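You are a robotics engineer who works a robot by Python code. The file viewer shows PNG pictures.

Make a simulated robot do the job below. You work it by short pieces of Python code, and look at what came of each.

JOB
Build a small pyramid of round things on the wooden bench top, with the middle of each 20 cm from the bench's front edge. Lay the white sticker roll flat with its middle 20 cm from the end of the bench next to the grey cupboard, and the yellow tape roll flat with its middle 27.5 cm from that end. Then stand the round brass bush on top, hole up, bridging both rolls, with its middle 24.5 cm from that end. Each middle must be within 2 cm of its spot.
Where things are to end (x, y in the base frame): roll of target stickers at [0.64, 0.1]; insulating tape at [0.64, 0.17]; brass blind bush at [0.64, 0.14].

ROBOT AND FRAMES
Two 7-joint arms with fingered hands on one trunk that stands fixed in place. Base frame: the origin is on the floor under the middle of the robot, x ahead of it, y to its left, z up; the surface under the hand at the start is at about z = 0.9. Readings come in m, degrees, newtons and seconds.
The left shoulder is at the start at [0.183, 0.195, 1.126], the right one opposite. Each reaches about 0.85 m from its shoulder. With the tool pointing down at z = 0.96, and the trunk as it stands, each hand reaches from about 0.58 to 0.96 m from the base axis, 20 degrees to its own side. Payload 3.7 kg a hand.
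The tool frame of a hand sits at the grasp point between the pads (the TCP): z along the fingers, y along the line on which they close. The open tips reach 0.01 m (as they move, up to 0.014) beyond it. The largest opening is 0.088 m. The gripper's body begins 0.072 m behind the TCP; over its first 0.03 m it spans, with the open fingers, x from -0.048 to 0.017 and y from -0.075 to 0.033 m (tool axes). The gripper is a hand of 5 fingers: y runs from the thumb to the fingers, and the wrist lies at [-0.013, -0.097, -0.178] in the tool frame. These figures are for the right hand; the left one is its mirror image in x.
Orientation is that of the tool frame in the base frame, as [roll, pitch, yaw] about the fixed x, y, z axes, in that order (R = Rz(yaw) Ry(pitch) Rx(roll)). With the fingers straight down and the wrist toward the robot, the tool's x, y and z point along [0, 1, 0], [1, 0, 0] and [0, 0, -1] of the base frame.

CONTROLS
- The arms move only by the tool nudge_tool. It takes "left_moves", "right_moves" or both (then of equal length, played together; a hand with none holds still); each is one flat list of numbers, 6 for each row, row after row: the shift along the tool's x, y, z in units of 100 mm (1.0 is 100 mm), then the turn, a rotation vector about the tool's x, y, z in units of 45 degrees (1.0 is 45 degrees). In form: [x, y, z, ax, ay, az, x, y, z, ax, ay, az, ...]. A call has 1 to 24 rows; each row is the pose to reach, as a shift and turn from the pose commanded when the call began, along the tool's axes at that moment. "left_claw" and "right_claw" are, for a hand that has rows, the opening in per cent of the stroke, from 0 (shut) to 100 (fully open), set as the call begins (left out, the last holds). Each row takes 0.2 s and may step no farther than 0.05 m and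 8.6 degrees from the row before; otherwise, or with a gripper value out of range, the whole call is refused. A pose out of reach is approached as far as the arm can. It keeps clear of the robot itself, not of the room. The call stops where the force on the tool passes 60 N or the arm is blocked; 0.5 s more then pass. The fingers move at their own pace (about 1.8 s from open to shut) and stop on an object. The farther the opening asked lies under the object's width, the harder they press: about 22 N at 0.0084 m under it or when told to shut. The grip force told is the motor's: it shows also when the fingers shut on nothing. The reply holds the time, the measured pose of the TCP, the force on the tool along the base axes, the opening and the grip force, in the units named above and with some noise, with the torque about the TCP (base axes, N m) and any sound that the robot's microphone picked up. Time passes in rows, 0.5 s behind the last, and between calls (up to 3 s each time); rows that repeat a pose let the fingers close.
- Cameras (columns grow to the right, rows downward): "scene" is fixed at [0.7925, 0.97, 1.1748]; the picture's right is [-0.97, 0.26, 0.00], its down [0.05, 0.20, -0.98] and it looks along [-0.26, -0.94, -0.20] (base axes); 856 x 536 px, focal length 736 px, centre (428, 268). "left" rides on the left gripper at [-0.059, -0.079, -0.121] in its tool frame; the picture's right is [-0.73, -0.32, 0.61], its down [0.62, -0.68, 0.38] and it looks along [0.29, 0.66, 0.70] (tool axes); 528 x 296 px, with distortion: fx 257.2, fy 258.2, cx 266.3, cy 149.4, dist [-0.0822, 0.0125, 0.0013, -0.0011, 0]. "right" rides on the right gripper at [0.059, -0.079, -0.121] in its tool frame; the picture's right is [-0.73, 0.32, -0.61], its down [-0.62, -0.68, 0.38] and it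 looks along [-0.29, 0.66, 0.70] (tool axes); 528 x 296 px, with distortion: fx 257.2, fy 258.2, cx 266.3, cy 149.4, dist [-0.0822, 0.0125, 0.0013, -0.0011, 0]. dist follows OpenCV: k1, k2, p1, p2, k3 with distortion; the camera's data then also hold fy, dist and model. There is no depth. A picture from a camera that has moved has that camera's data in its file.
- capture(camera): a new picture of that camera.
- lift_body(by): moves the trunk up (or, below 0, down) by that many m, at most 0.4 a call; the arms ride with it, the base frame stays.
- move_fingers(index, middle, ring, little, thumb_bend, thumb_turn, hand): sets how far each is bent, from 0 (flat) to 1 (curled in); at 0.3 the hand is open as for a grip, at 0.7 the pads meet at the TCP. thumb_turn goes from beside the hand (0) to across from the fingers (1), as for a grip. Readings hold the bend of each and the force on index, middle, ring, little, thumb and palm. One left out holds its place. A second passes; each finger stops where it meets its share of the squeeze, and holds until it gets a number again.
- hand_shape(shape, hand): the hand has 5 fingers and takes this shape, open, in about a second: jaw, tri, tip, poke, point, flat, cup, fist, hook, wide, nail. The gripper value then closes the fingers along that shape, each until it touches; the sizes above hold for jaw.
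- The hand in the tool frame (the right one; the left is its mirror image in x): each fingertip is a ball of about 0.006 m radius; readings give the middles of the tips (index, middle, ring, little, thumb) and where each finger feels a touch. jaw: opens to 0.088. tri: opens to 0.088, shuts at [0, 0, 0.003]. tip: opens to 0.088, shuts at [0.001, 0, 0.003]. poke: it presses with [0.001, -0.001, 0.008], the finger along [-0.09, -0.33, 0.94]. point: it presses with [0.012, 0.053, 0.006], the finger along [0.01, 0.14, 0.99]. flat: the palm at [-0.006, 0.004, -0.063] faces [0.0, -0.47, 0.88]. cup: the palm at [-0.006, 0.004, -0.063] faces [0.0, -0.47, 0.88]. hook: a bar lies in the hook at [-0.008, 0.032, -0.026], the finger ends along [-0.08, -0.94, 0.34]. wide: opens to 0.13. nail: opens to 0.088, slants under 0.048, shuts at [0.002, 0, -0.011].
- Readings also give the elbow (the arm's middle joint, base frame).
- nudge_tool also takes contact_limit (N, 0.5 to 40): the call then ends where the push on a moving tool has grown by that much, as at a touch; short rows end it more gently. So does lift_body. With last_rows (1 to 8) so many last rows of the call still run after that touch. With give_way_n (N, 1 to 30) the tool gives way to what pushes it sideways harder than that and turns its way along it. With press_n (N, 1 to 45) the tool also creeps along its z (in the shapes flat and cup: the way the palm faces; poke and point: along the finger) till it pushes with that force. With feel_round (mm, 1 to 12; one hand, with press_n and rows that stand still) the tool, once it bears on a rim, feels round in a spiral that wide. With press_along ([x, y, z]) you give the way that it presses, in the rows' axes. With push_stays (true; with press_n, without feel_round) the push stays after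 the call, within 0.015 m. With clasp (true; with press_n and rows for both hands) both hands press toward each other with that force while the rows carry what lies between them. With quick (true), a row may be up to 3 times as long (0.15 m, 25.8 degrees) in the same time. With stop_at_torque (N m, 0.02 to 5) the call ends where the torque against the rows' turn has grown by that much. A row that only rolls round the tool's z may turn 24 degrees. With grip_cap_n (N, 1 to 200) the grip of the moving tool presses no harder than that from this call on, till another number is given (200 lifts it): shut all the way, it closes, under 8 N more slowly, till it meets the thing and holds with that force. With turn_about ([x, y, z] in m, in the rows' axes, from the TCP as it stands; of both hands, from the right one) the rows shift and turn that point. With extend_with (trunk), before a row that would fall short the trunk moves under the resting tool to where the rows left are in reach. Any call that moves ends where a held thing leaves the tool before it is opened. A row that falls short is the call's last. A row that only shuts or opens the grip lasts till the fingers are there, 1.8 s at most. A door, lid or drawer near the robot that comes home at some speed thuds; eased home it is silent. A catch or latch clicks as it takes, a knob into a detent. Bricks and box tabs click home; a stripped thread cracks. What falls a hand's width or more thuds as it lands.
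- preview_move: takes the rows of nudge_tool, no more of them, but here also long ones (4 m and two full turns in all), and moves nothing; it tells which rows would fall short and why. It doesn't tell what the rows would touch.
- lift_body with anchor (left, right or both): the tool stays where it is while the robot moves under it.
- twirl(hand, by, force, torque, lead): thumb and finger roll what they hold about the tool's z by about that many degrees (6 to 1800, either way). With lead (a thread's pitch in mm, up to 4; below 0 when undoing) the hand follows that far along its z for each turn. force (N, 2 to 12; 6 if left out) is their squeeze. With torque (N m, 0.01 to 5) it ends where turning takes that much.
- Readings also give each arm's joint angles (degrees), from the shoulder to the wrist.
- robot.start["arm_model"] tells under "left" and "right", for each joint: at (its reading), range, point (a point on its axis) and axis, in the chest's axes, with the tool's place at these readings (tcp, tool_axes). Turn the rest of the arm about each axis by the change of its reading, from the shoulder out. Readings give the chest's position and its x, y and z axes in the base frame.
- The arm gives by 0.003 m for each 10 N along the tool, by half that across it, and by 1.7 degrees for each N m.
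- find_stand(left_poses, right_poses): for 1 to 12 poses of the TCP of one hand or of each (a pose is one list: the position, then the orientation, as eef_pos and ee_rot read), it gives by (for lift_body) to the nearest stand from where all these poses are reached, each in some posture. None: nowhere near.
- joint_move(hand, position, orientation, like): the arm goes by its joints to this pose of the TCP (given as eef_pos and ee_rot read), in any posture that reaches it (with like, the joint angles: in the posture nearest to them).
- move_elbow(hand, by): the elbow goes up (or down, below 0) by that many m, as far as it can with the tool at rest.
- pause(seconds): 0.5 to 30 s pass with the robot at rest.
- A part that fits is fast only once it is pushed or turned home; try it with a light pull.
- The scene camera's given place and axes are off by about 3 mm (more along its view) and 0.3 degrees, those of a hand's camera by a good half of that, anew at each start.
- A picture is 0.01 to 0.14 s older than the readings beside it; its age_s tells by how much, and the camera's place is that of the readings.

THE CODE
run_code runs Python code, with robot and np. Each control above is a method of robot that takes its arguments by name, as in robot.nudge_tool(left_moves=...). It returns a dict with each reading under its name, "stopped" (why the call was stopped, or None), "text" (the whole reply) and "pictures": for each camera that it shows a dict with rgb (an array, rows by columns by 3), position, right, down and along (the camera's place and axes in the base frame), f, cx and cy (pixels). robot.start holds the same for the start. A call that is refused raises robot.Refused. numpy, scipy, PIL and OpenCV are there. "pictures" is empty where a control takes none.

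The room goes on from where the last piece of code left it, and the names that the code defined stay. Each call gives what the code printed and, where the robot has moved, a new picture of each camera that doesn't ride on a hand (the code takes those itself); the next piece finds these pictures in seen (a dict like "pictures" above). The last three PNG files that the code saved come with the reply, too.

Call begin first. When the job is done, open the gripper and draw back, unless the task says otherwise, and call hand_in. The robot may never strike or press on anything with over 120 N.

Request:
begin()

```text
The code runs in /workdir/runs/start0.
t: 0.0
left_eef_pos: [0.4348, 0.3609, 1.1057]
left_ee_rot: [-179.9, -0.1, 90.1]
left_force: [0.1, -0.5, 0.2]
left_ft_torque: [-0.01, -0.02, -0.01]
left_grip_width: 0.0875
left_grip_force: 0.0
left_shape: jaw
left_bend: [0.3, 0.3, 0.3, 0.3, 0.3, 0.97]
left_finger forces: [0.0, 0.0, 0.0, 0.0, 0.0, 0.1]
left_fingertips: [[-0.0056, 0.0485, 0.0018], [0.0086, 0.0495, 0.0038], [0.0231, 0.0501, 0.0], [0.0359, 0.0478, -0.0156], [0.0006, -0.05, 0.0009]]
left_joint angles: [27.8, 72.2, 51.8, 138.4, 91.1, -110.3, 36.2]
left_elbow: [0.2018, 0.5192, 1.0471]
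right_eef_pos: [0.5264, -0.021, 1.1358]
right_ee_rot: [180.0, 0.0, 89.9]
right_force: [-0.2, -0.4, 0.0]
right_ft_torque: [-0.04, 0.01, 0.0]
right_grip_width: 0.0876
right_grip_force: 0.1
right_shape: jaw
right_bend: [0.3, 0.3, 0.3, 0.3, 0.3, 0.97]
right_finger forces: [0.0, 0.0, 0.1, 0.1, 0.0, 0.1]
right_fingertips: [[0.005, 0.0488, 0.0022], [-0.0088, 0.0502, 0.0031], [-0.0221, 0.051, 0.0002], [-0.0362, 0.0476, -0.0156], [0.0, -0.05, 0.0007]]
right_joint angles: [127.8, 25.7, -63.0, 125.1, -101.7, 115.0, -88.7]
right_elbow: [0.4872, -0.3155, 1.1987]
trunk travel left (down, up): [-0.15, 0.265]
chest position: [0.164, -0.0009, 1.1344]
chest axes: [[0.8935, 0.0, -0.4492], [0.0, 1.0, 0.0], [0.4492, 0.0, 0.8935]]
at 0 s; pictures: scene
```

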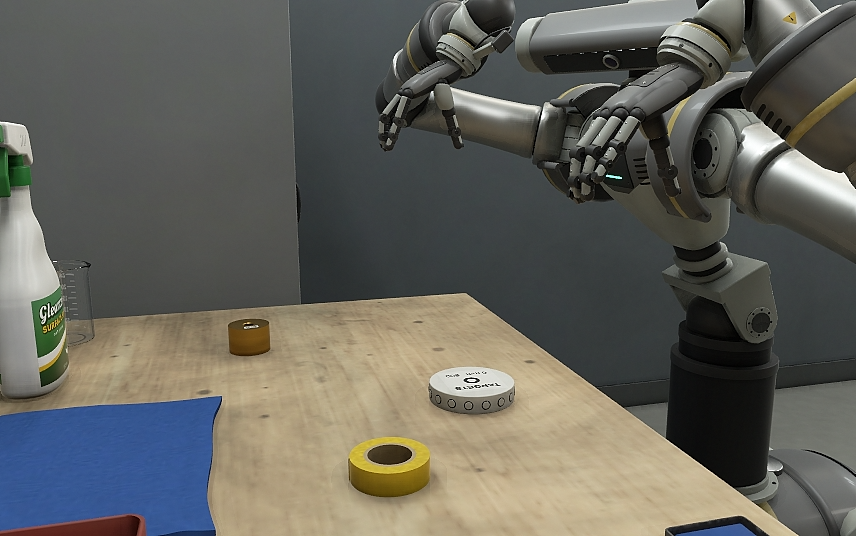

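```python
import cv2, os
from PIL import Image
print(robot.start.keys())
print(robot.start['arm_model'])
print({k:(v if k!='rgb' else v.shape) for k,v in robot.start['pictures']['scene'].items()})
L=robot.capture(camera='left'); R=robot.capture(camera='right')
print(L.keys())
print({k:(v if k!='rgb' else v.shape) for k,v in L['pictures']['left'].items()})
def save(name,rgb,scale=1,crop=None):
    im=Image.fromarray(rgb)
    if crop: im=im.crop(crop)
    if scale!=1: im=im.resize((int(im.width*scale),int(im.height*scale)),Image.LANCZOS)
    im.save(name)
save('l.png',L['pictures']['left']['rgb'],2)
save('r.png',R['pictures']['right']['rgb'],2)
save('s.png',robot.start['pictures']['scene']['rgb'],3,(200,280,560,520))
```

```text
dict_keys(['stopped', 'text', 't', 'left_eef_pos', 'left_ee_rot', 'left_force', 'left_ft_torque', 'left_grip_width', 'left_grip_force', 'left_shape', 'left_bend', 'left_finger forces', 'left_fingertips', 'left_joint angles', 'left_elbow', 'right_eef_pos', 'right_ee_rot', 'right_force', 'right_ft_torque', 'right_grip_width', 'right_grip_force', 'right_shape', 'right_bend', 'right_finger forces', 'right_fingertips', 'right_joint angles', 'right_elbow', 'trunk travel left (down, up)', 'chest position', 'chest axes', 'pictures', 'arm_model'])
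{'left': {'at': [27.8, 72.21, 51.78, 138.45, 91.1, -110.29, 36.15], 'range': [[-66.0, 170.0], [-23.0, 147.0], [-147.0, 147.0], [2.0, 144.0], [-164.0, 164.0], [-115.0, 115.0], [-172.0, 172.0]], 'point': [[0.02, 0.125, 0.0], [0.02, 0.195, 0.0], [0.0342, 0.2901, -0.027], [0.0734, 0.5191, -0.0615], [0.0831, 0.489, 0.0363], [0.0883, 0.3734, 0.2103], [0.1376, 0.3734, 0.1859]], 'axis': [[0.0, -1.0, 0.0], [0.8846, 0.0, 0.4664], [-0.1425, -0.9522, 0.2703], [0.9697, -0.189, -0.1546], [-0.0249, 0.5533, -0.8326], [-0.2616, -0.8074, -0.5288], [-0.8964, 0.0, 0.4433]], 'slides': [False, False, False, False, False, False, False], 'tcp': [0.2547, 0.3608, 0.0949], 'tool_axes': [[0.0, 1.0, 0.0], [0.8935, 0.0, 0.4491], [0.4491, 0.0, -0.8935]]}, 'right': {'at': [127.81, 25.72, -63.0, 125.11, -101.67, 115.0, -88.7], 'range': [[-66.0, 170.0], [-23.0, 147.0], [-147.0, 147.0], [2.0, 144.0], [-164.0, 164.0], [-115.0, 115.0], [-172.0, 172.0]], 'point': [[0.02, -0.125, 0.0], [0.02, -0.195, 0.0], [0.0911, -0.2383, 0.0551], [0.2577, -0.3154, 0.2017], [0.2376, -0.2231, 0.2422], [0.1567, -0.0337, 0.2776], [0.206, -0.0338, 0.2532]], 'axis': [[0.0, -1.0, 0.0], [0.613, 0.0, -0.7901], [0.7118, -0.434, 0.5522], [-0.7019, -0.409, 0.5832], [-0.3871, 0.9063, 0.1697], [-0.4436, -0.0217, -0.896], [0.8962, -0.0004, -0.4437]], 'slides': [False, False, False, False, False, False, False], 'tcp': [0.3231, -0.0212, 0.1622], 'tool_axes': [[0.0008, 1.0, 0.0006], [0.8937, -0.0009, 0.4487], [0.4487, 0.0002, -0.8937]]}}
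{'position': array([0.7925, 0.97  , 1.1748]), 'right': array([-0.9652,  0.2614,  0.    ]), 'down': array([ 0.0532,  0.1965, -0.9791]), 'along': array([-0.2559, -0.945 , -0.2036]), 'f': 736.3, 'cx': 428.0, 'cy': 268.0, 'age_s': 0.06, 'rgb': (536, 856, 3)}
dict_keys(['stopped', 'text', 'taken', 'pictures'])
{'position': array([0.3551, 0.3025, 1.2263]), 'right': array([-0.3219, -0.7266, -0.6071]), 'down': array([-0.681 ,  0.6231, -0.3847]), 'along': array([ 0.6577,  0.2896, -0.6954]), 'f': 257.2, 'cx': 266.3, 'cy': 149.4, 'fy': 258.2, 'dist': array([-0.0822,  0.0125,  0.0013, -0.0011,  0.    ]), 'model': 'radial', 'age_s': 0.038, 'rgb': (296, 528, 3)}
at 0 s; pictures: l.png, r.png, s.png
```

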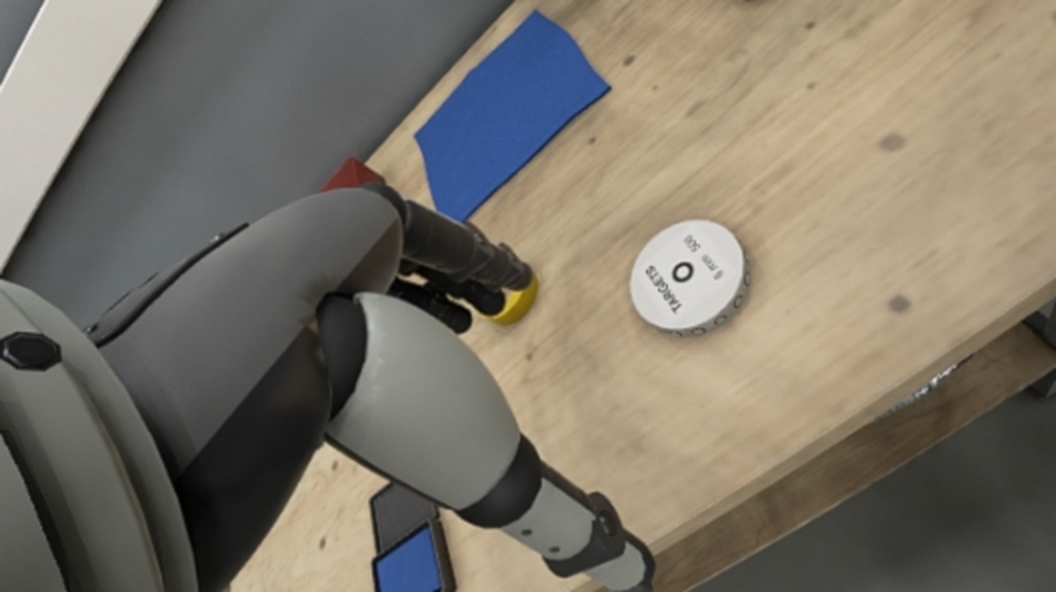

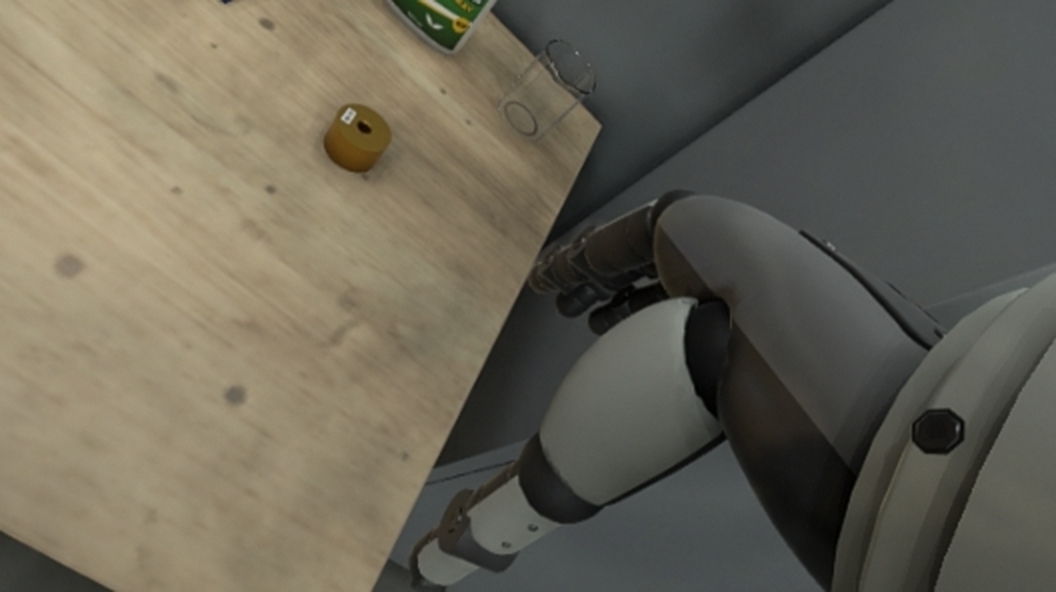

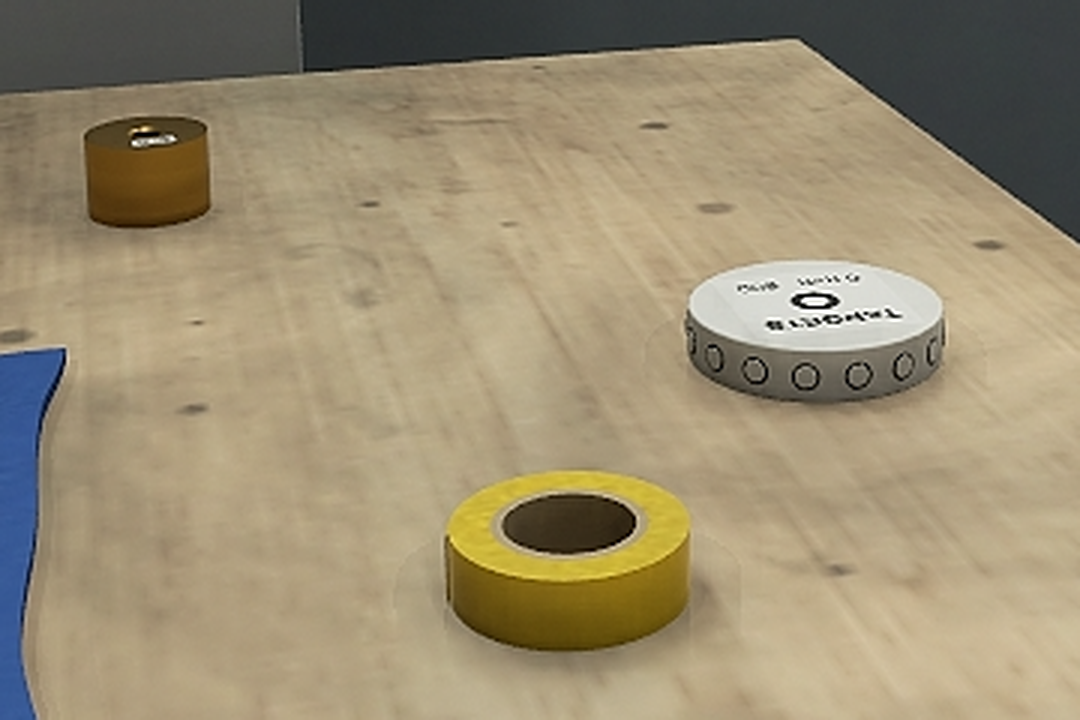

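```python
from scipy.spatial.transform import Rotation as Rot
from scipy.optimize import least_squares
S0=robot.start['pictures']['scene']; L0=L['pictures']['left']; R0=R['pictures']['right']
def ray(c,u,v):
    if 'dist' in c:
        K=np.array([[c['f'],0,c['cx']],[0,c['fy'],c['cy']],[0,0,1]])
        p=cv2.undistortPointsIter(np.array([[[u,v]]],float),K,np.array(c['dist']),None,None,(3,50,1e-9))[0,0]
    else: p=[(u-c['cx'])/c['f'],(v-c['cy'])/c['f']]
    d=p[0]*np.array(c['right'])+p[1]*np.array(c['down'])+np.array(c['along'])
    return np.array(c['position']),d/np.linalg.norm(d)
def onz(c,u,v,z):
    o,d=ray(c,u,v); return o+d*(z-o[2])/d[2]
def proj(c,P):
    P=np.atleast_2d(P)-c['position']
    x=P@c['right']/(P@c['along']); y=P@c['down']/(P@c['along'])
    if 'dist' in c:
        k1,k2,p1,p2,k3=c['dist']; r2=x*x+y*y; s=1+k1*r2+k2*r2*r2+k3*r2**3
        x,y=x*s+2*p1*x*y+p2*(r2+2*x*x), y*s+p1*(r2+2*y*y)+2*p2*x*y
    return np.c_[c['f']*x+c['cx'],c.get('fy',c['f'])*y+c['cy']]
def tri(obs):
    A=np.zeros((3,3));b=np.zeros(3)
    for c,u,v in obs:
        o,d=ray(c,u,v); M=np.eye(3)-np.outer(d,d);A+=M;b+=M@o
    P=np.linalg.solve(A,b)
    return P,[np.round(proj(c,P)[0]-[u,v],1) for c,u,v in obs]
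np.set_printoptions(precision=4,suppress=True)
print('k1',tri([(S0,438.3,349.3),(L0,445,71.5),(R0,34,132.5)]))
print('k2',tri([(S0,529.7,361.7),(L0,449,151.5),(R0,117,197.5)]))
print('white top',tri([(S0,200+815/3,280+301/3),(L0,341.5,136)]))
print('bush top',tri([(S0,200+146/3,280+133/3),(R0,182,63.5)]))
for z in (0.9,):
    print('corner',onz(S0,467,293,z),onz(S0,800,536,z), onz(S0,100,317,z))
    print('R edge',onz(R0,300.5,63,z),onz(R0,187,295,z),onz(R0,0,266,z))
```

```text
k1 (array([0.56  , 0.1635, 0.9019]), [array([ 1.1, -0.4]), array([-1.6,  0.4]), array([1.5, 1.1])])
k2 (array([0.4969, 0.1446, 0.8723]), [array([-45.9,   1.2]), array([ 48.1, -49.8]), array([-111.9,   -5.6])])
white top (array([0.571 , 0.3177, 0.9186]), [array([0.3, 0.2]), array([-0. , -0.2])])
bush top (array([0.7776, 0.1056, 0.9322]), [array([0.3, 0.3]), array([ 0.2, -0.2])])
corner [ 0.4384 -0.1026  0.9   ] [0.4371 0.6062 0.9   ] [ 0.9741 -0.1019  0.9   ]
R edge [ 1.1312 -0.0937  0.9   ] [ 0.4986 -0.0975  0.9   ] [0.4375 0.0892 0.9   ]
at 0 s; pictures: none, as the robot has not moved
```

```python
def circ(x,y,z,r,n=360):
    a=np.linspace(0,2*np.pi,n);return np.c_[x+r*np.cos(a),y+r*np.sin(a),np.full(n,z)]
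def fitcyl(c,l,r,t,fb,b,p0,z0=0.9):
    def f(p):
        T=proj(c,circ(p[0],p[1],z0+p[3],p[2]));B=proj(c,circ(p[0],p[1],z0,p[2]))
        return [T[:,0].min()-l,T[:,0].max()-r,T[:,1].min()-t,T[:,1].max()-fb,B[:,1].max()-b]
    s=least_squares(f,p0);return s.x,s.fun
def cc(l,r,t,fb,b): return (200+l/3,200+r/3,280+t/3,280+fb/3,280+b/3)
for z0 in (0.9,0.902):
    print('white',fitcyl(S0,*cc(686,945,260,351,402),[.57,.31,.04,.016],z0))
    print('yellow',fitcyl(S0,*cc(446,691,470,581,651),[.67,.46,.03,.02],z0))
    print('bush',fitcyl(S0,*cc(83,208,116,153,227),[.77,.1,.025,.03],z0))
save('s.png',S0['rgb'],10,(215,305,285,365))
save('r.png',R0['rgb'],10,(145,40,215,100))
```

```text
white (array([0.57  , 0.3141, 0.0426, 0.0168]), array([ 0.0327, -0.0324, -0.0976,  0.087 ,  0.    ]))
yellow (array([0.6834, 0.4538, 0.0314, 0.0186]), array([-0.0283,  0.0284,  0.0664, -0.0596, -0.    ]))
bush (array([0.7779, 0.0997, 0.0242, 0.0305]), array([-0.1284,  0.13  ,  0.4893, -0.4635,  0.    ]))
white (array([0.5717, 0.3189, 0.0423, 0.0167]), array([ 0.0327, -0.0324, -0.0976,  0.087 , -0.    ]))
yellow (array([0.6842, 0.4576, 0.0312, 0.0185]), array([-0.0283,  0.0284,  0.0664, -0.0596, -0.    ]))
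bush (array([0.778 , 0.106 , 0.0241, 0.0302]), array([-0.1284,  0.13  ,  0.4893, -0.4635, -0.    ]))
at 0 s; pictures: s.png, r.png
```

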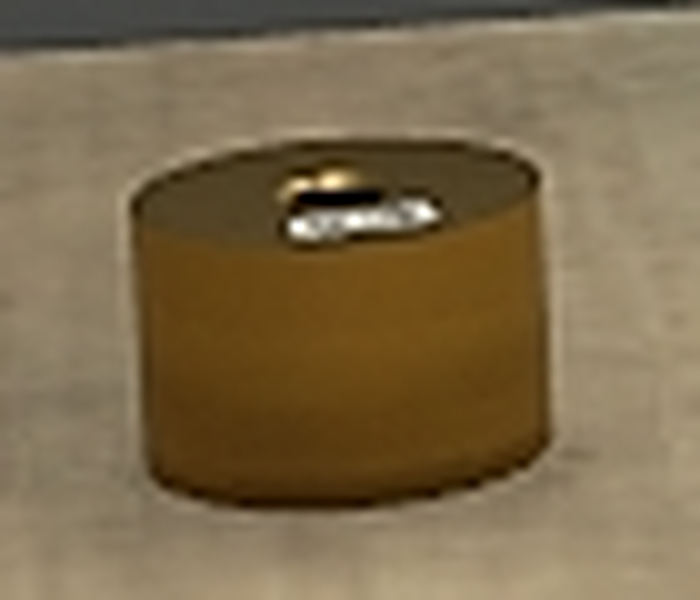

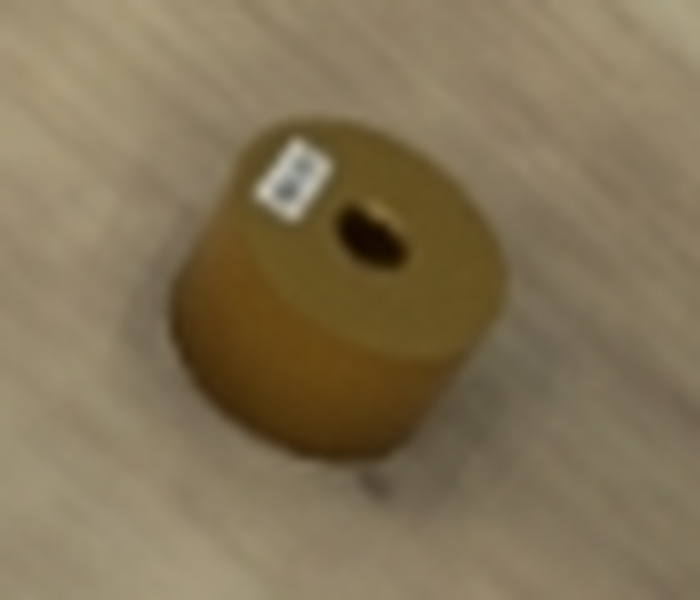

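```python
st=dict(robot.start)
def upd(r):
    for k,v in r.items():
        if k!='pictures': st[k]=v
    return r
def pose(h): return np.array(st[h+'_eef_pos']),Rot.from_euler('xyz',st[h+'_ee_rot'],degrees=True)
def DOWN(yaw=90): return Rot.from_euler('xyz',[180,0,yaw],degrees=True)
def rows(h,P,Rt=None,step=0.03,astep=6,hold=0,minn=1):
    p,R_=pose(h)
    d=R_.inv().apply(np.array(P)-p); rv=(R_.inv()*Rt).as_rotvec(degrees=True) if Rt is not None else np.zeros(3)
    n=max(minn,int(np.ceil(np.linalg.norm(d)/step)),int(np.ceil(np.linalg.norm(rv)/astep)))
    out=[]
    for i in list(range(1,n+1))+[n]*hold: out+=list(d*i/n*10)+list(rv*i/n/45)
    return [float(x) for x in out]
def show(h,tips=False):
    print(h,'t',st['t'],'stop',st['stopped'],'pos',st[h+'_eef_pos'],st[h+'_ee_rot'],'F',st[h+'_force'],'w',st[h+'_grip_width'],'gf',st[h+'_grip_force'],'ff',st[h+'_finger forces'])
    if tips: print('   tips',st[h+'_fingertips'],'J',st[h+'_joint angles'],'elbow',st[h+'_elbow'])
    for ln in st['text'].split('\n'):
        if any(w in ln.lower() for w in ('sound','short','heard','touch')): print('   >>',ln)
def go(h,P,Rt=None,step=0.03,astep=6,hold=0,claw=None,minn=1,**kw):
    a={h+'_moves':rows(h,P,Rt,step,astep,hold,minn)}
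    if claw is not None: a[h+'_claw']=claw
    r=upd(robot.nudge_tool(**a,**kw)); show(h); return r
def claw(h,c,n=3,**kw):
    r=upd(robot.nudge_tool(**{h+'_moves':[0.]*6*n,h+'_claw':c},**kw)); show(h,True); return r
def cap(c): return robot.capture(camera=c)['pictures'][c]
print(robot.find_stand(left_poses=[[0.571,0.318,0.912,180,0,90],[0.638,0.10,0.912,180,0,90],[0.684,0.457,0.912,180,0,90],[0.778,0.105,0.92,180,0,90],[0.571,0.318,1.0,180,0,90]]))
for P in ([0.571,0.318,1.0],[0.571,0.318,0.912],[0.638,0.1,0.912]):
    print(robot.preview_move(left_moves=rows('left',P,DOWN()))['text'])
r=upd(robot.hand_shape(shape='wide',hand='left'));print(r['text'])
for c in (85,75,65,100): claw('left',c)
```

```text
{'stopped': None, 'text': 'by: 0.0', 'by': 0.0, 'pictures': {}}
every row is in reach
left fingertips at the last pose, as now bent (base frame): [[0.62, 0.312, 0.998], [0.621, 0.326, 0.997], [0.621, 0.34, 1.0], [0.619, 0.353, 1.016], [0.521, 0.318, 0.999]]
every row is in reach
left fingertips at the last pose, as now bent (base frame): [[0.62, 0.312, 0.91], [0.621, 0.326, 0.909], [0.621, 0.34, 0.912], [0.619, 0.353, 0.928], [0.521, 0.317, 0.911]]
every row is in reach
left fingertips at the last pose, as now bent (base frame): [[0.687, 0.094, 0.911], [0.688, 0.108, 0.91], [0.688, 0.122, 0.913], [0.686, 0.135, 0.929], [0.588, 0.099, 0.912]]
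t: 0.9
left_eef_pos: [0.4348, 0.3609, 1.1057]
left_ee_rot: [-179.9, -0.1, 90.1]
left_force: [0.2, 0.2, -0.3]
left_ft_torque: [0.01, -0.04, -0.01]
left_grip_width: 0.1277
left_grip_force: 0.1
left_shape: wide
left_bend: [0.14, 0.17, 0.15, 0.06, 0.0, 1.0]
left_finger forces: [0.0, 0.0, 0.0, 0.0, 0.0, 0.0]
left_fingertips: [[-0.005, 0.0685, -0.012], [0.0084, 0.0676, -0.0096], [0.0225, 0.0683, -0.0116], [0.037, 0.0614, -0.0269], [0.0016, -0.0691, -0.0115]]
left_joint angles: [27.8, 72.2, 51.8, 138.4, 91.1, -110.3, 36.2]
left_elbow: [0.2018, 0.5192, 1.0471]
right_eef_pos: [0.5263, -0.021, 1.1358]
right_ee_rot: [180.0, 0.0, 90.0]
right_force: [-0.1, -1.3, -1.3]
right_ft_torque: [-0.04, -0.01, 0.03]
right_grip_width: 0.0876
right_grip_force: 0.1
right_shape: jaw
right_bend: [0.3, 0.3, 0.3, 0.3, 0.3, 0.97]
right_finger forces: [0.0, 0.0, 0.0, 0.1, 0.0, 0.1]
right_fingertips: [[0.005, 0.0488, 0.0022], [-0.0088, 0.0502, 0.0031], [-0.0221, 0.051, 0.0002], [-0.0362, 0.0476, -0.0156], [0.0, -0.05, 0.0007]]
right_joint angles: [127.8, 25.7, -63.0, 125.1, -101.7, 115.0, -88.7]
right_elbow: [0.4872, -0.3155, 1.1987]
trunk travel left (down, up): [-0.15, 0.265]
chest position: [0.164, -0.0009, 1.1344]
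chest axes: [[0.8935, 0.0, -0.4492], [0.0, 1.0, 0.0], [0.4492, 0.0, 0.8935]]
left t 2.5 stop None pos [0.4348, 0.3609, 1.1057] [-179.9, -0.1, 90.1] F [0.3, 0.2, 0.6] w 0.1111 gf 0.0 ff [0.1, 0.0, 0.1, 0.1, 0.0, 0.1]
   tips [[-0.0037, 0.0612, -0.0048], [0.0094, 0.061, -0.0026], [0.0229, 0.0614, -0.0067], [0.0359, 0.0578, -0.0227], [0.0003, -0.0606, -0.0053]] J [27.8, 72.2, 51.8, 138.5, 91.1, -110.3, 36.2] elbow [0.2018, 0.5192, 1.0471]
left t 4.0 stop None pos [0.4348, 0.3609, 1.1057] [-179.9, -0.1, 90.1] F [-0.8, 0.1, 0.2] w 0.0969 gf 0.1 ff [0.1, 0.0, 0.0, 0.1, 0.0, 0.0]
   tips [[-0.0051, 0.054, -0.0005], [0.0087, 0.0555, 0.0008], [0.0233, 0.0545, -0.0034], [0.0359, 0.0533, -0.0201], [0.0002, -0.0552, -0.0015]] J [27.8, 72.2, 51.8, 138.5, 91.1, -110.3, 36.2] elbow [0.2018, 0.5192, 1.0471]
left t 5.2 stop None pos [0.4348, 0.3609, 1.1057] [-179.9, -0.1, 90.1] F [1.2, -0.9, -0.3] w 0.0837 gf 0.1 ff [0.0, 0.0, 0.0, 0.0, 0.0, 0.0]
   tips [[-0.0048, 0.0435, 0.0032], [0.0088, 0.0485, 0.0034], [0.0224, 0.0484, 0.0], [0.0365, 0.0467, -0.016], [0.0, -0.0484, 0.0024]] J [27.8, 72.2, 51.8, 138.5, 91.1, -110.3, 36.2] elbow [0.2018, 0.5192, 1.0471]
left t 8.2 stop None pos [0.4348, 0.3609, 1.1057] [-179.9, -0.1, 90.1] F [0.2, 0.4, 0.2] w 0.1296 gf 0.0 ff [0.0, 0.0, 0.0, 0.1, 0.1, 0.0]
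   tips [[-0.0048, 0.0703, -0.0118], [0.0089, 0.0707, -0.0114], [0.0242, 0.0724, -0.014], [0.0379, 0.065, -0.0316], [0.0002, -0.0712, -0.0132]] J [27.8, 72.2, 51.8, 138.4, 91.1, -110.3, 36.2] elbow [0.2018, 0.5192, 1.0471]
at 8 s; pictures: scene
```

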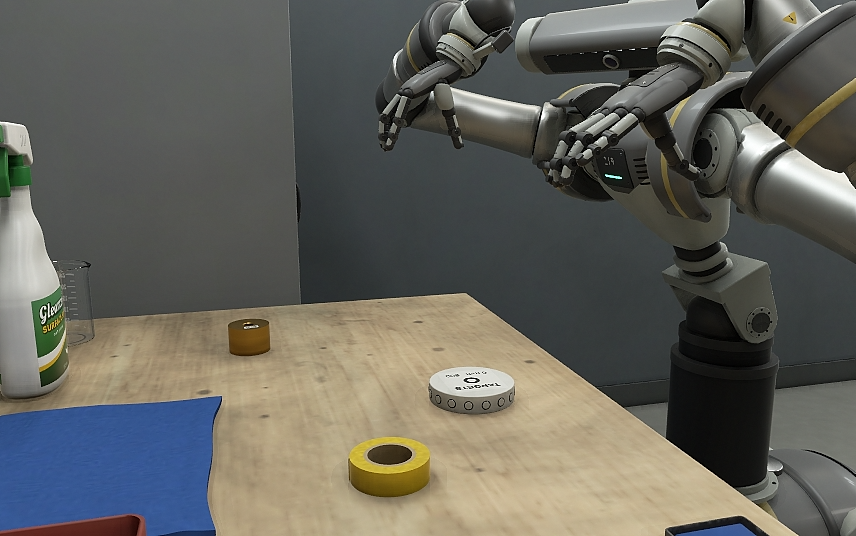

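```python
print(robot.preview_move(right_moves=rows('right',[0.50,-0.11,1.14],DOWN()))['text'])
go('right',[0.50,-0.11,1.14],DOWN())
go('left',[0.571,0.313,1.0],DOWN(),claw=85,hold=2)
show('left',True)
L1=cap('left');S1=cap('scene')
save('l.png',L1['rgb'],2)
```

```text
every row is in reach
right fingertips at the last pose, as now bent (base frame): [[0.549, -0.105, 1.137], [0.55, -0.119, 1.136], [0.55, -0.133, 1.139], [0.548, -0.146, 1.155], [0.45, -0.11, 1.138]]
right t 9.4 stop None pos [0.4989, -0.1106, 1.1389] [-179.9, 0.0, 90.0] F [0.6, 0.4, 0.3] w 0.0876 gf 0.2 ff [0.0, 0.0, 0.1, 0.0, 0.0, 0.0]
left t 11.1 stop None pos [0.5698, 0.3119, 1.0015] [-179.9, -0.1, 90.1] F [-0.1, 1.4, 0.0] w 0.1097 gf 0.1 ff [0.0, 0.0, 0.1, 0.0, 0.0, 0.0]
left t 11.1 stop None pos [0.5698, 0.3119, 1.0015] [-179.9, -0.1, 90.1] F [-0.1, 1.4, 0.0] w 0.1097 gf 0.1 ff [0.0, 0.0, 0.1, 0.0, 0.0, 0.0]
   tips [[-0.0048, 0.0608, -0.004], [0.0087, 0.0619, -0.0033], [0.0229, 0.0611, -0.0067], [0.036, 0.0583, -0.0249], [-0.0006, -0.0617, -0.0042]] J [7.2, 101.6, 24.2, 130.4, 72.7, -61.3, 52.6] elbow [0.232, 0.519, 1.1923]
at 11 s; pictures: scene, l.png
```

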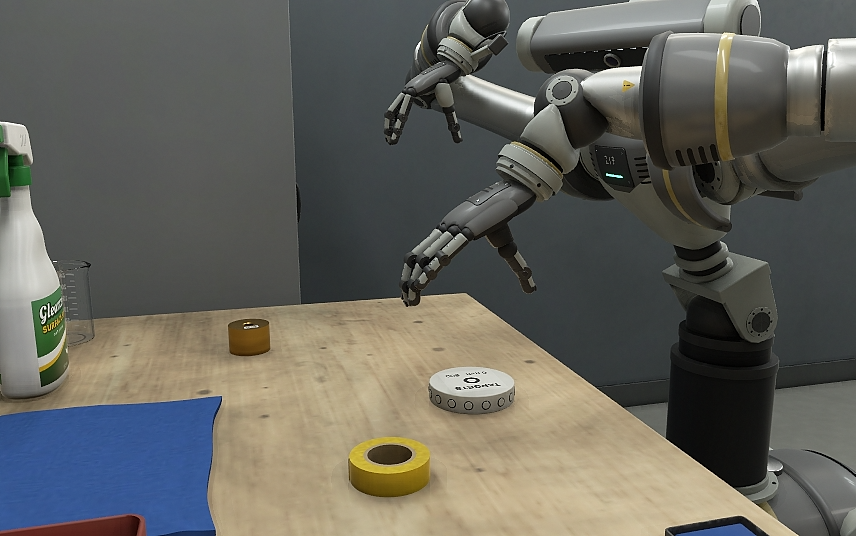

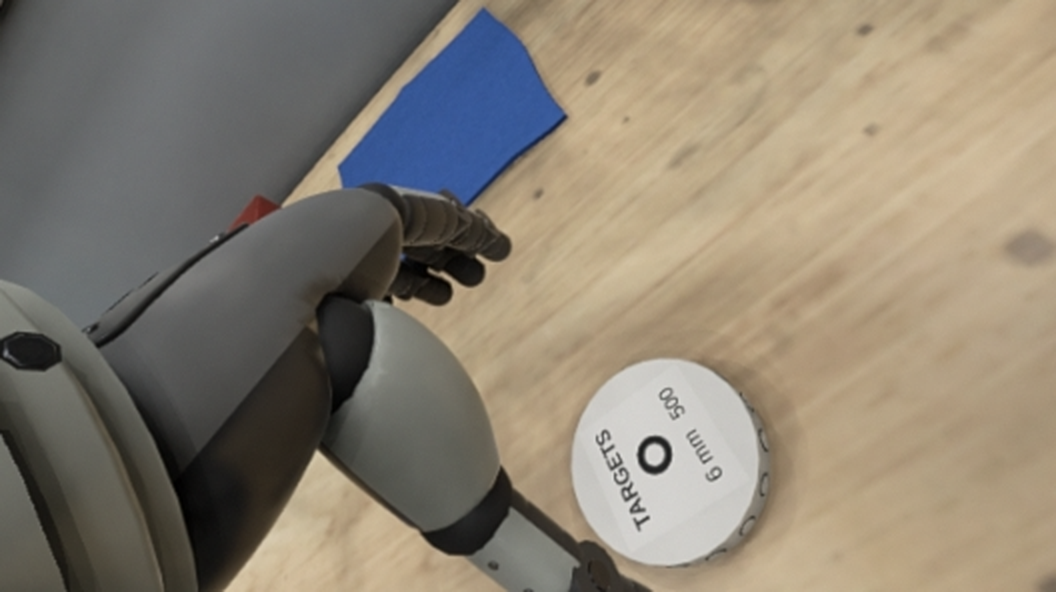

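```python
print(tri([(S0,200+815/3,280+301/3),(L0,341.5,136),(L1,327,227.5)]))
print(onz(L1,327,227.5,0.918))
pts=np.array([(571,460),(660,358),(758,460),(660,565),(600,385),(730,385),(600,535)])/2
print(np.array([onz(L1,u,v,0.918) for u,v in pts]))
go('left',[0.571,0.314,0.935],DOWN(),step=0.015,hold=1)
L2=cap('left');S2=cap('scene')
save('l.png',L2['rgb'],2);save('s.png',S2['rgb'],3,(340,250,620,450))
```

```text
(array([0.5701, 0.3181, 0.9187]), [array([1.2, 0.2]), array([0.1, 0.3]), array([-0.4, -2.1])])
[0.5688 0.3188 0.918 ]
[[0.5887 0.3555 0.918 ]
 [0.6037 0.2948 0.918 ]
 [0.5447 0.2838 0.918 ]
 [0.5312 0.3377 0.918 ]
 [0.6112 0.326  0.918 ]
 [0.5748 0.2764 0.918 ]
 [0.553  0.3566 0.918 ]]
left t 12.6 stop None pos [0.5713, 0.3145, 0.9359] [179.6, 0.1, 89.9] F [-0.6, -0.2, -0.9] w 0.1099 gf 0.0 ff [0.0, 0.0, 0.0, 0.1, 0.0, 0.0]
at 13 s; pictures: scene, l.png, s.png
```

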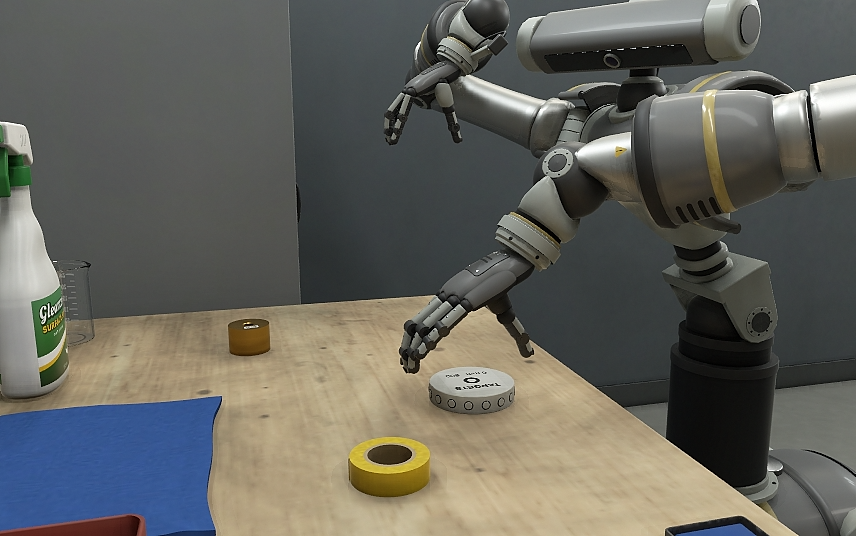

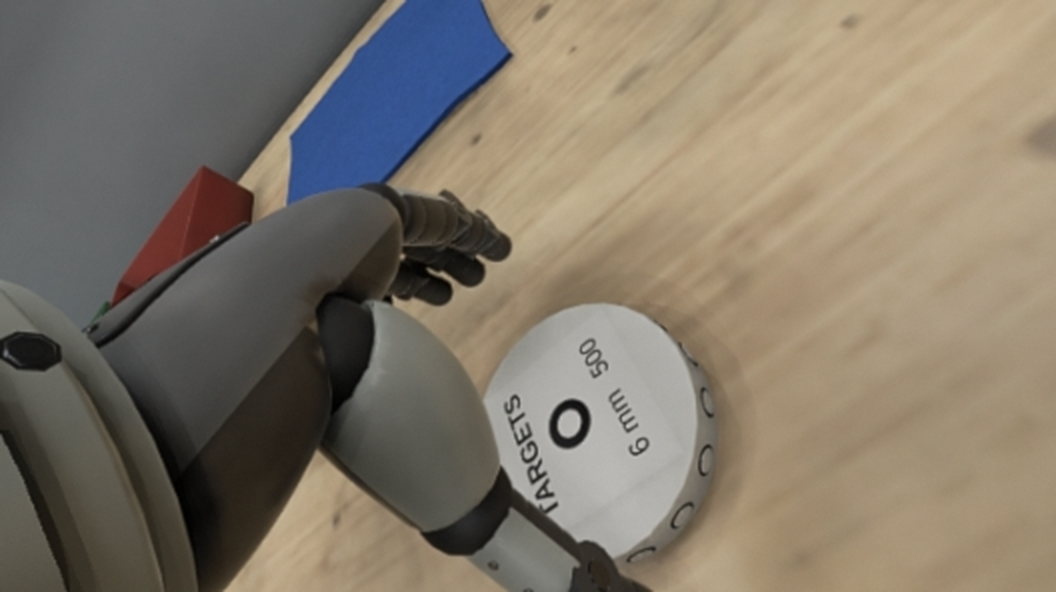

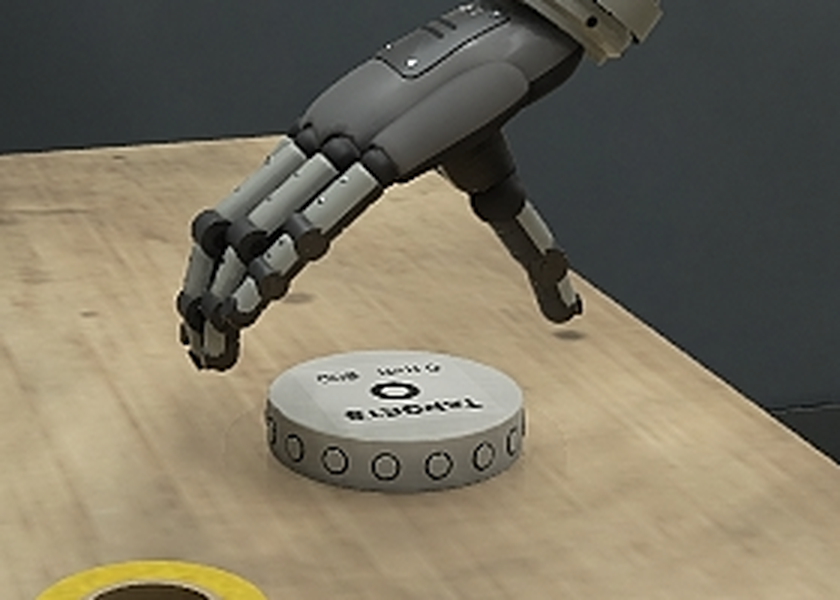

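```python
print(tri([(S0,200+815/3,280+301/3),(L0,341.5,136),(L1,327,227.5),(L2,284.5,212)]))
print(onz(L2,284.5,212,0.918))
claw('left',80)
go('left',[0.5695,0.3145,0.898],DOWN(),step=0.003,contact_limit=3)
show('left',True)
p,R_=pose('left');print(p+R_.apply(np.array(st['left_fingertips'])))
L3=cap('left');S3=cap('scene')
save('l.png',L3['rgb'],2);save('s.png',S3['rgb'],3,(340,250,620,450))
```

```text
(array([0.57  , 0.3184, 0.9188]), [array([1.5, 0.2]), array([-0.1,  0.5]), array([-0.6, -1.7]), array([ 0.6, -1.2])])
[0.57   0.3195 0.918 ]
left t 13.8 stop None pos [0.5716, 0.3146, 0.9358] [179.6, 0.1, 90.0] F [-0.9, 0.2, 0.6] w 0.1017 gf 0.0 ff [0.0, 0.0, 0.1, 0.0, 0.0, 0.0]
   tips [[-0.0046, 0.0583, -0.0022], [0.0096, 0.0582, -0.0005], [0.0233, 0.0587, -0.0033], [0.0358, 0.053, -0.0203], [-0.0003, -0.0599, -0.0024]] J [-1.7, 101.2, 20.1, 131.0, 59.6, -53.5, 59.6] elbow [0.2398, 0.5187, 1.1814]
left t 16.8 stop stopped in row 13 (left hand): the force on the tool changed by as much as was asked; the commanded pose now lies on the row's line, as far along as the tool got pos [0.5714, 0.314, 0.9049] [179.8, 0.2, 89.9] F [0.2, -0.2, -0.2] w 0.1029 gf 0.0 ff [0.0, 0.6, 0.0, 0.0, 0.0, 0.0]
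   >> left_touch: [-, [0.008, 0.0608, 0.0049], -, -, -]
left t 16.8 stop stopped in row 13 (left hand): the force on the tool changed by as much as was asked; the commanded pose now lies on the row's line, as far along as the tool got pos [0.5714, 0.314, 0.9049] [179.8, 0.2, 89.9] F [0.2, -0.2, -0.2] w 0.1029 gf 0.0 ff [0.0, 0.6, 0.0, 0.0, 0.0, 0.0]
   tips [[-0.0046, 0.0583, -0.0022], [0.0096, 0.0582, -0.0005], [0.0233, 0.0587, -0.0033], [0.0358, 0.053, -0.0203], [-0.0003, -0.0599, -0.0024]] J [-7.5, 102.7, 19.4, 130.5, 53.3, -49.8, 64.4] elbow [0.2548, 0.514, 1.1783]
   >> left_touch: [-, [0.008, 0.0608, 0.0049], -, -, -]
[[0.6297 0.3093 0.9073]
 [0.6296 0.3235 0.9056]
 [0.6301 0.3372 0.9083]
 [0.6244 0.3498 0.9253]
 [0.5115 0.3138 0.9071]]
at 17 s; pictures: scene, l.png, s.png
```

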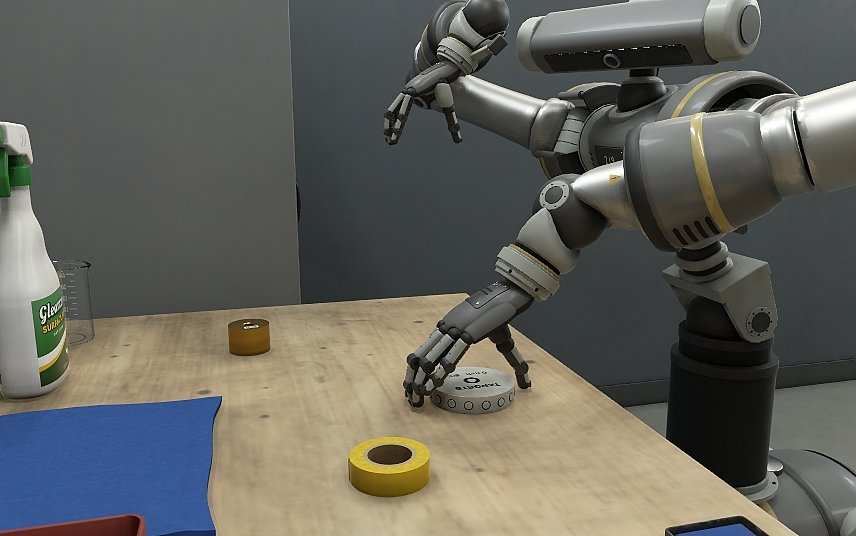

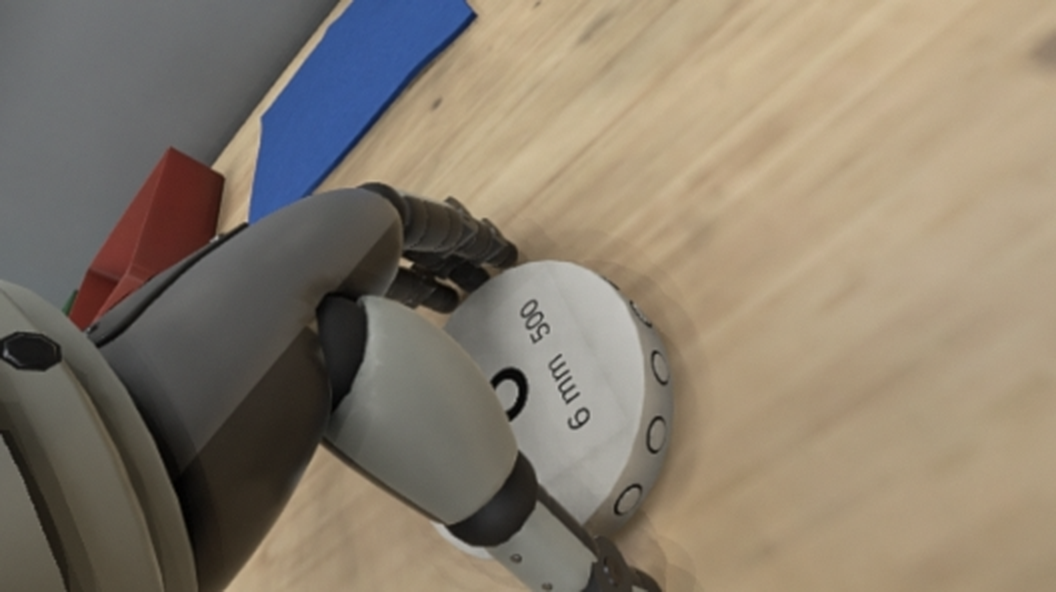

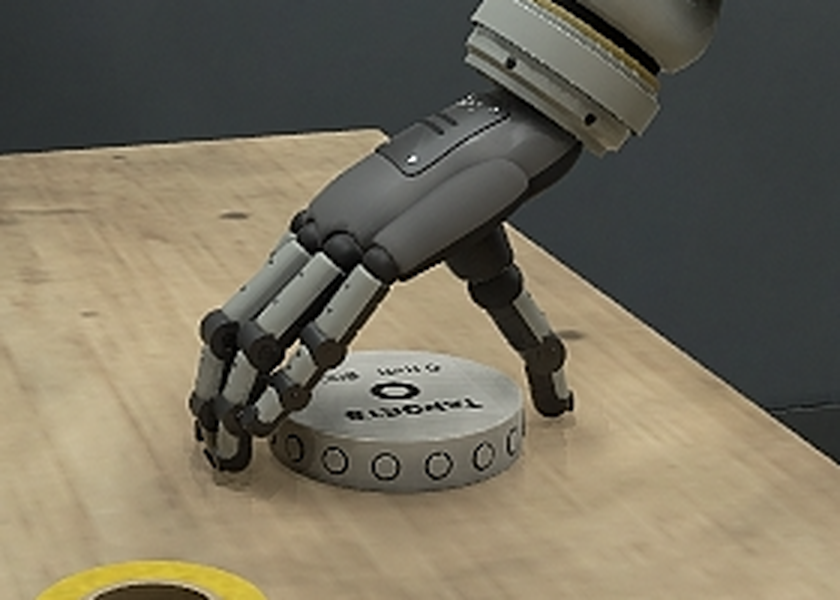

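```python
go('left',[0.5700,0.3155,0.911],DOWN(),step=0.004,hold=1)
claw('left',40,n=6,grip_cap_n=10)
L3=cap('left');S3=cap('scene')
save('l.png',L3['rgb'],2);save('s.png',S3['rgb'],3,(340,250,620,450))
```

```text
left t 17.7 stop None pos [0.5695, 0.3147, 0.9115] [-179.8, 0.1, 89.9] F [0.7, 0.6, 0.4] w 0.1027 gf 0.1 ff [0.0, 0.0, 0.0, 0.0, 0.0, 0.0]
left t 19.5 stop None pos [0.5698, 0.3147, 0.9119] [-179.8, 0.1, 89.9] F [0.0, -0.2, 0.2] w 0.0775 gf 9.8 ff [6.6, 2.0, 1.1, 0.0, 9.7, 0.1]
   tips [[-0.0054, 0.0438, 0.0029], [0.0091, 0.0448, 0.0028], [0.0228, 0.0427, -0.0003], [0.035, 0.037, -0.0113], [0.0011, -0.0479, 0.0021]] J [-5.6, 101.9, 19.0, 130.7, 55.1, -50.9, 62.5] elbow [0.2452, 0.5156, 1.1757]
   >> left_touch: [[-0.0047, 0.0396, -0.0034], [0.0086, 0.0411, 0.0033], [0.021, 0.0379, -0.0004], -, [0.0001, -0.0422, -0.0072]]
at 20 s; pictures: scene, l.png, s.png
```

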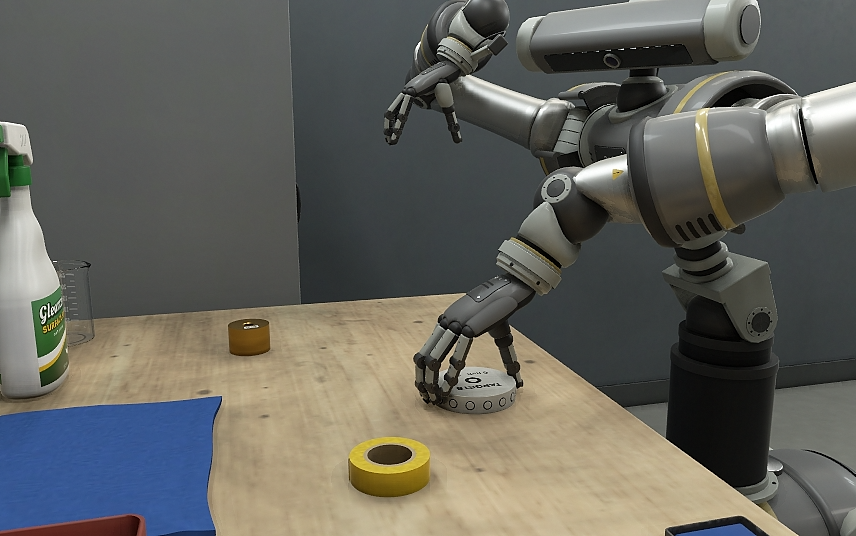

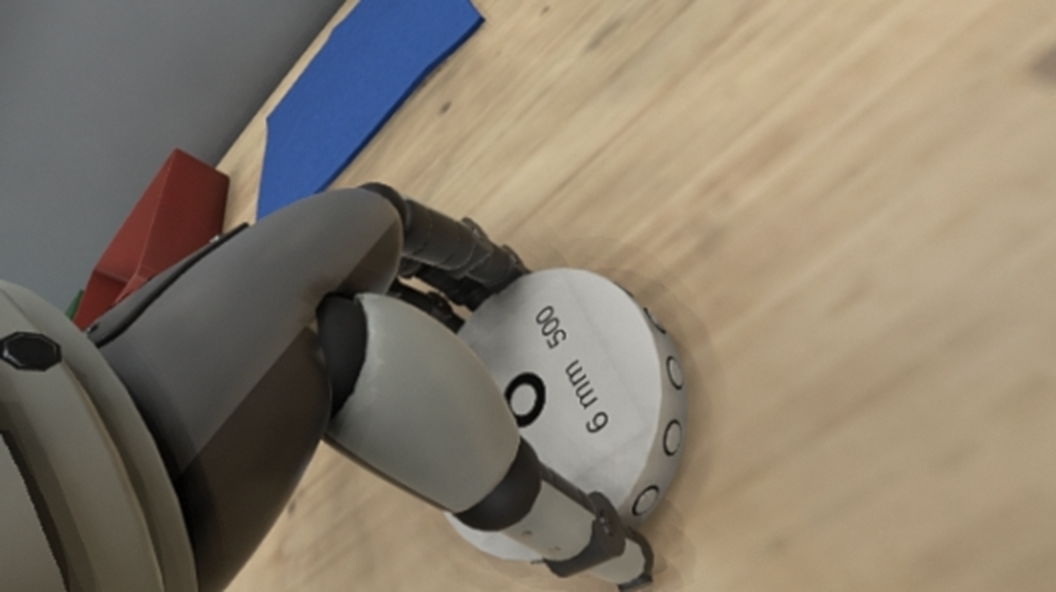

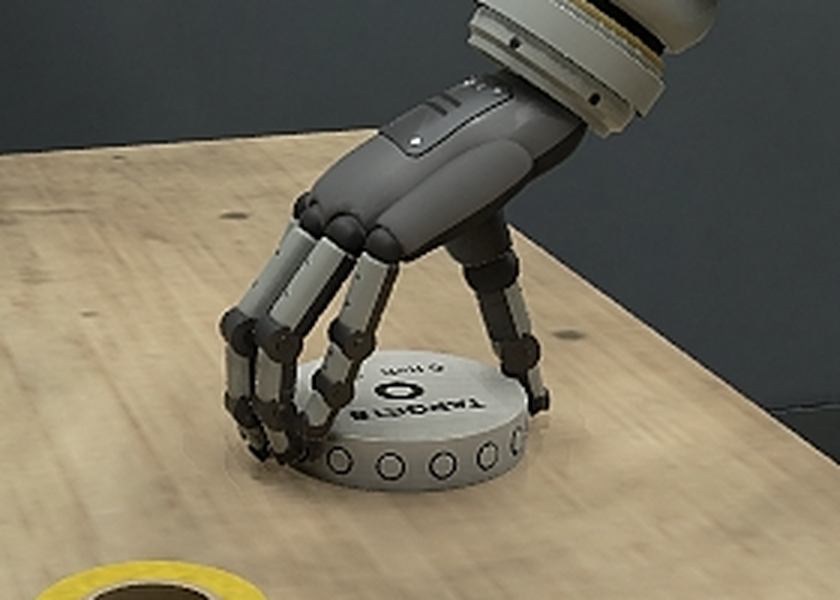

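```python
go('left',[0.5698,0.3147,0.942],DOWN(),step=0.006,hold=2)
show('left',True)
L4=cap('left');S4=cap('scene')
save('l.png',L4['rgb'],2);save('s.png',S4['rgb'],3,(340,250,620,450))
```

```text
left t 21.2 stop None pos [0.5695, 0.315, 0.9397] [-179.9, 0.1, 89.9] F [0.1, 1.0, -0.3] w 0.0832 gf 9.5 ff [6.6, 2.5, 1.2, 0.1, 9.7, 0.0]
   >> left_touch: [[-0.0049, 0.0399, -0.0033], [0.0084, 0.0409, 0.0031], [0.0204, 0.0384, 0.0001], -, [0.0002, -0.0421, -0.0057]]
left t 21.2 stop None pos [0.5695, 0.315, 0.9397] [-179.9, 0.1, 89.9] F [0.1, 1.0, -0.3] w 0.0832 gf 9.5 ff [6.6, 2.5, 1.2, 0.1, 9.7, 0.0]
   tips [[-0.0047, 0.0441, 0.0036], [0.0091, 0.0448, 0.0028], [0.0231, 0.0431, 0.0], [0.0345, 0.0379, -0.011], [0.0011, -0.048, 0.002]] J [0.3, 100.6, 19.5, 131.2, 61.2, -54.7, 58.1] elbow [0.236, 0.5198, 1.1785]
   >> left_touch: [[-0.0049, 0.0399, -0.0033], [0.0084, 0.0409, 0.0031], [0.0204, 0.0384, 0.0001], -, [0.0002, -0.0421, -0.0057]]
at 21 s; pictures: scene, l.png, s.png
```

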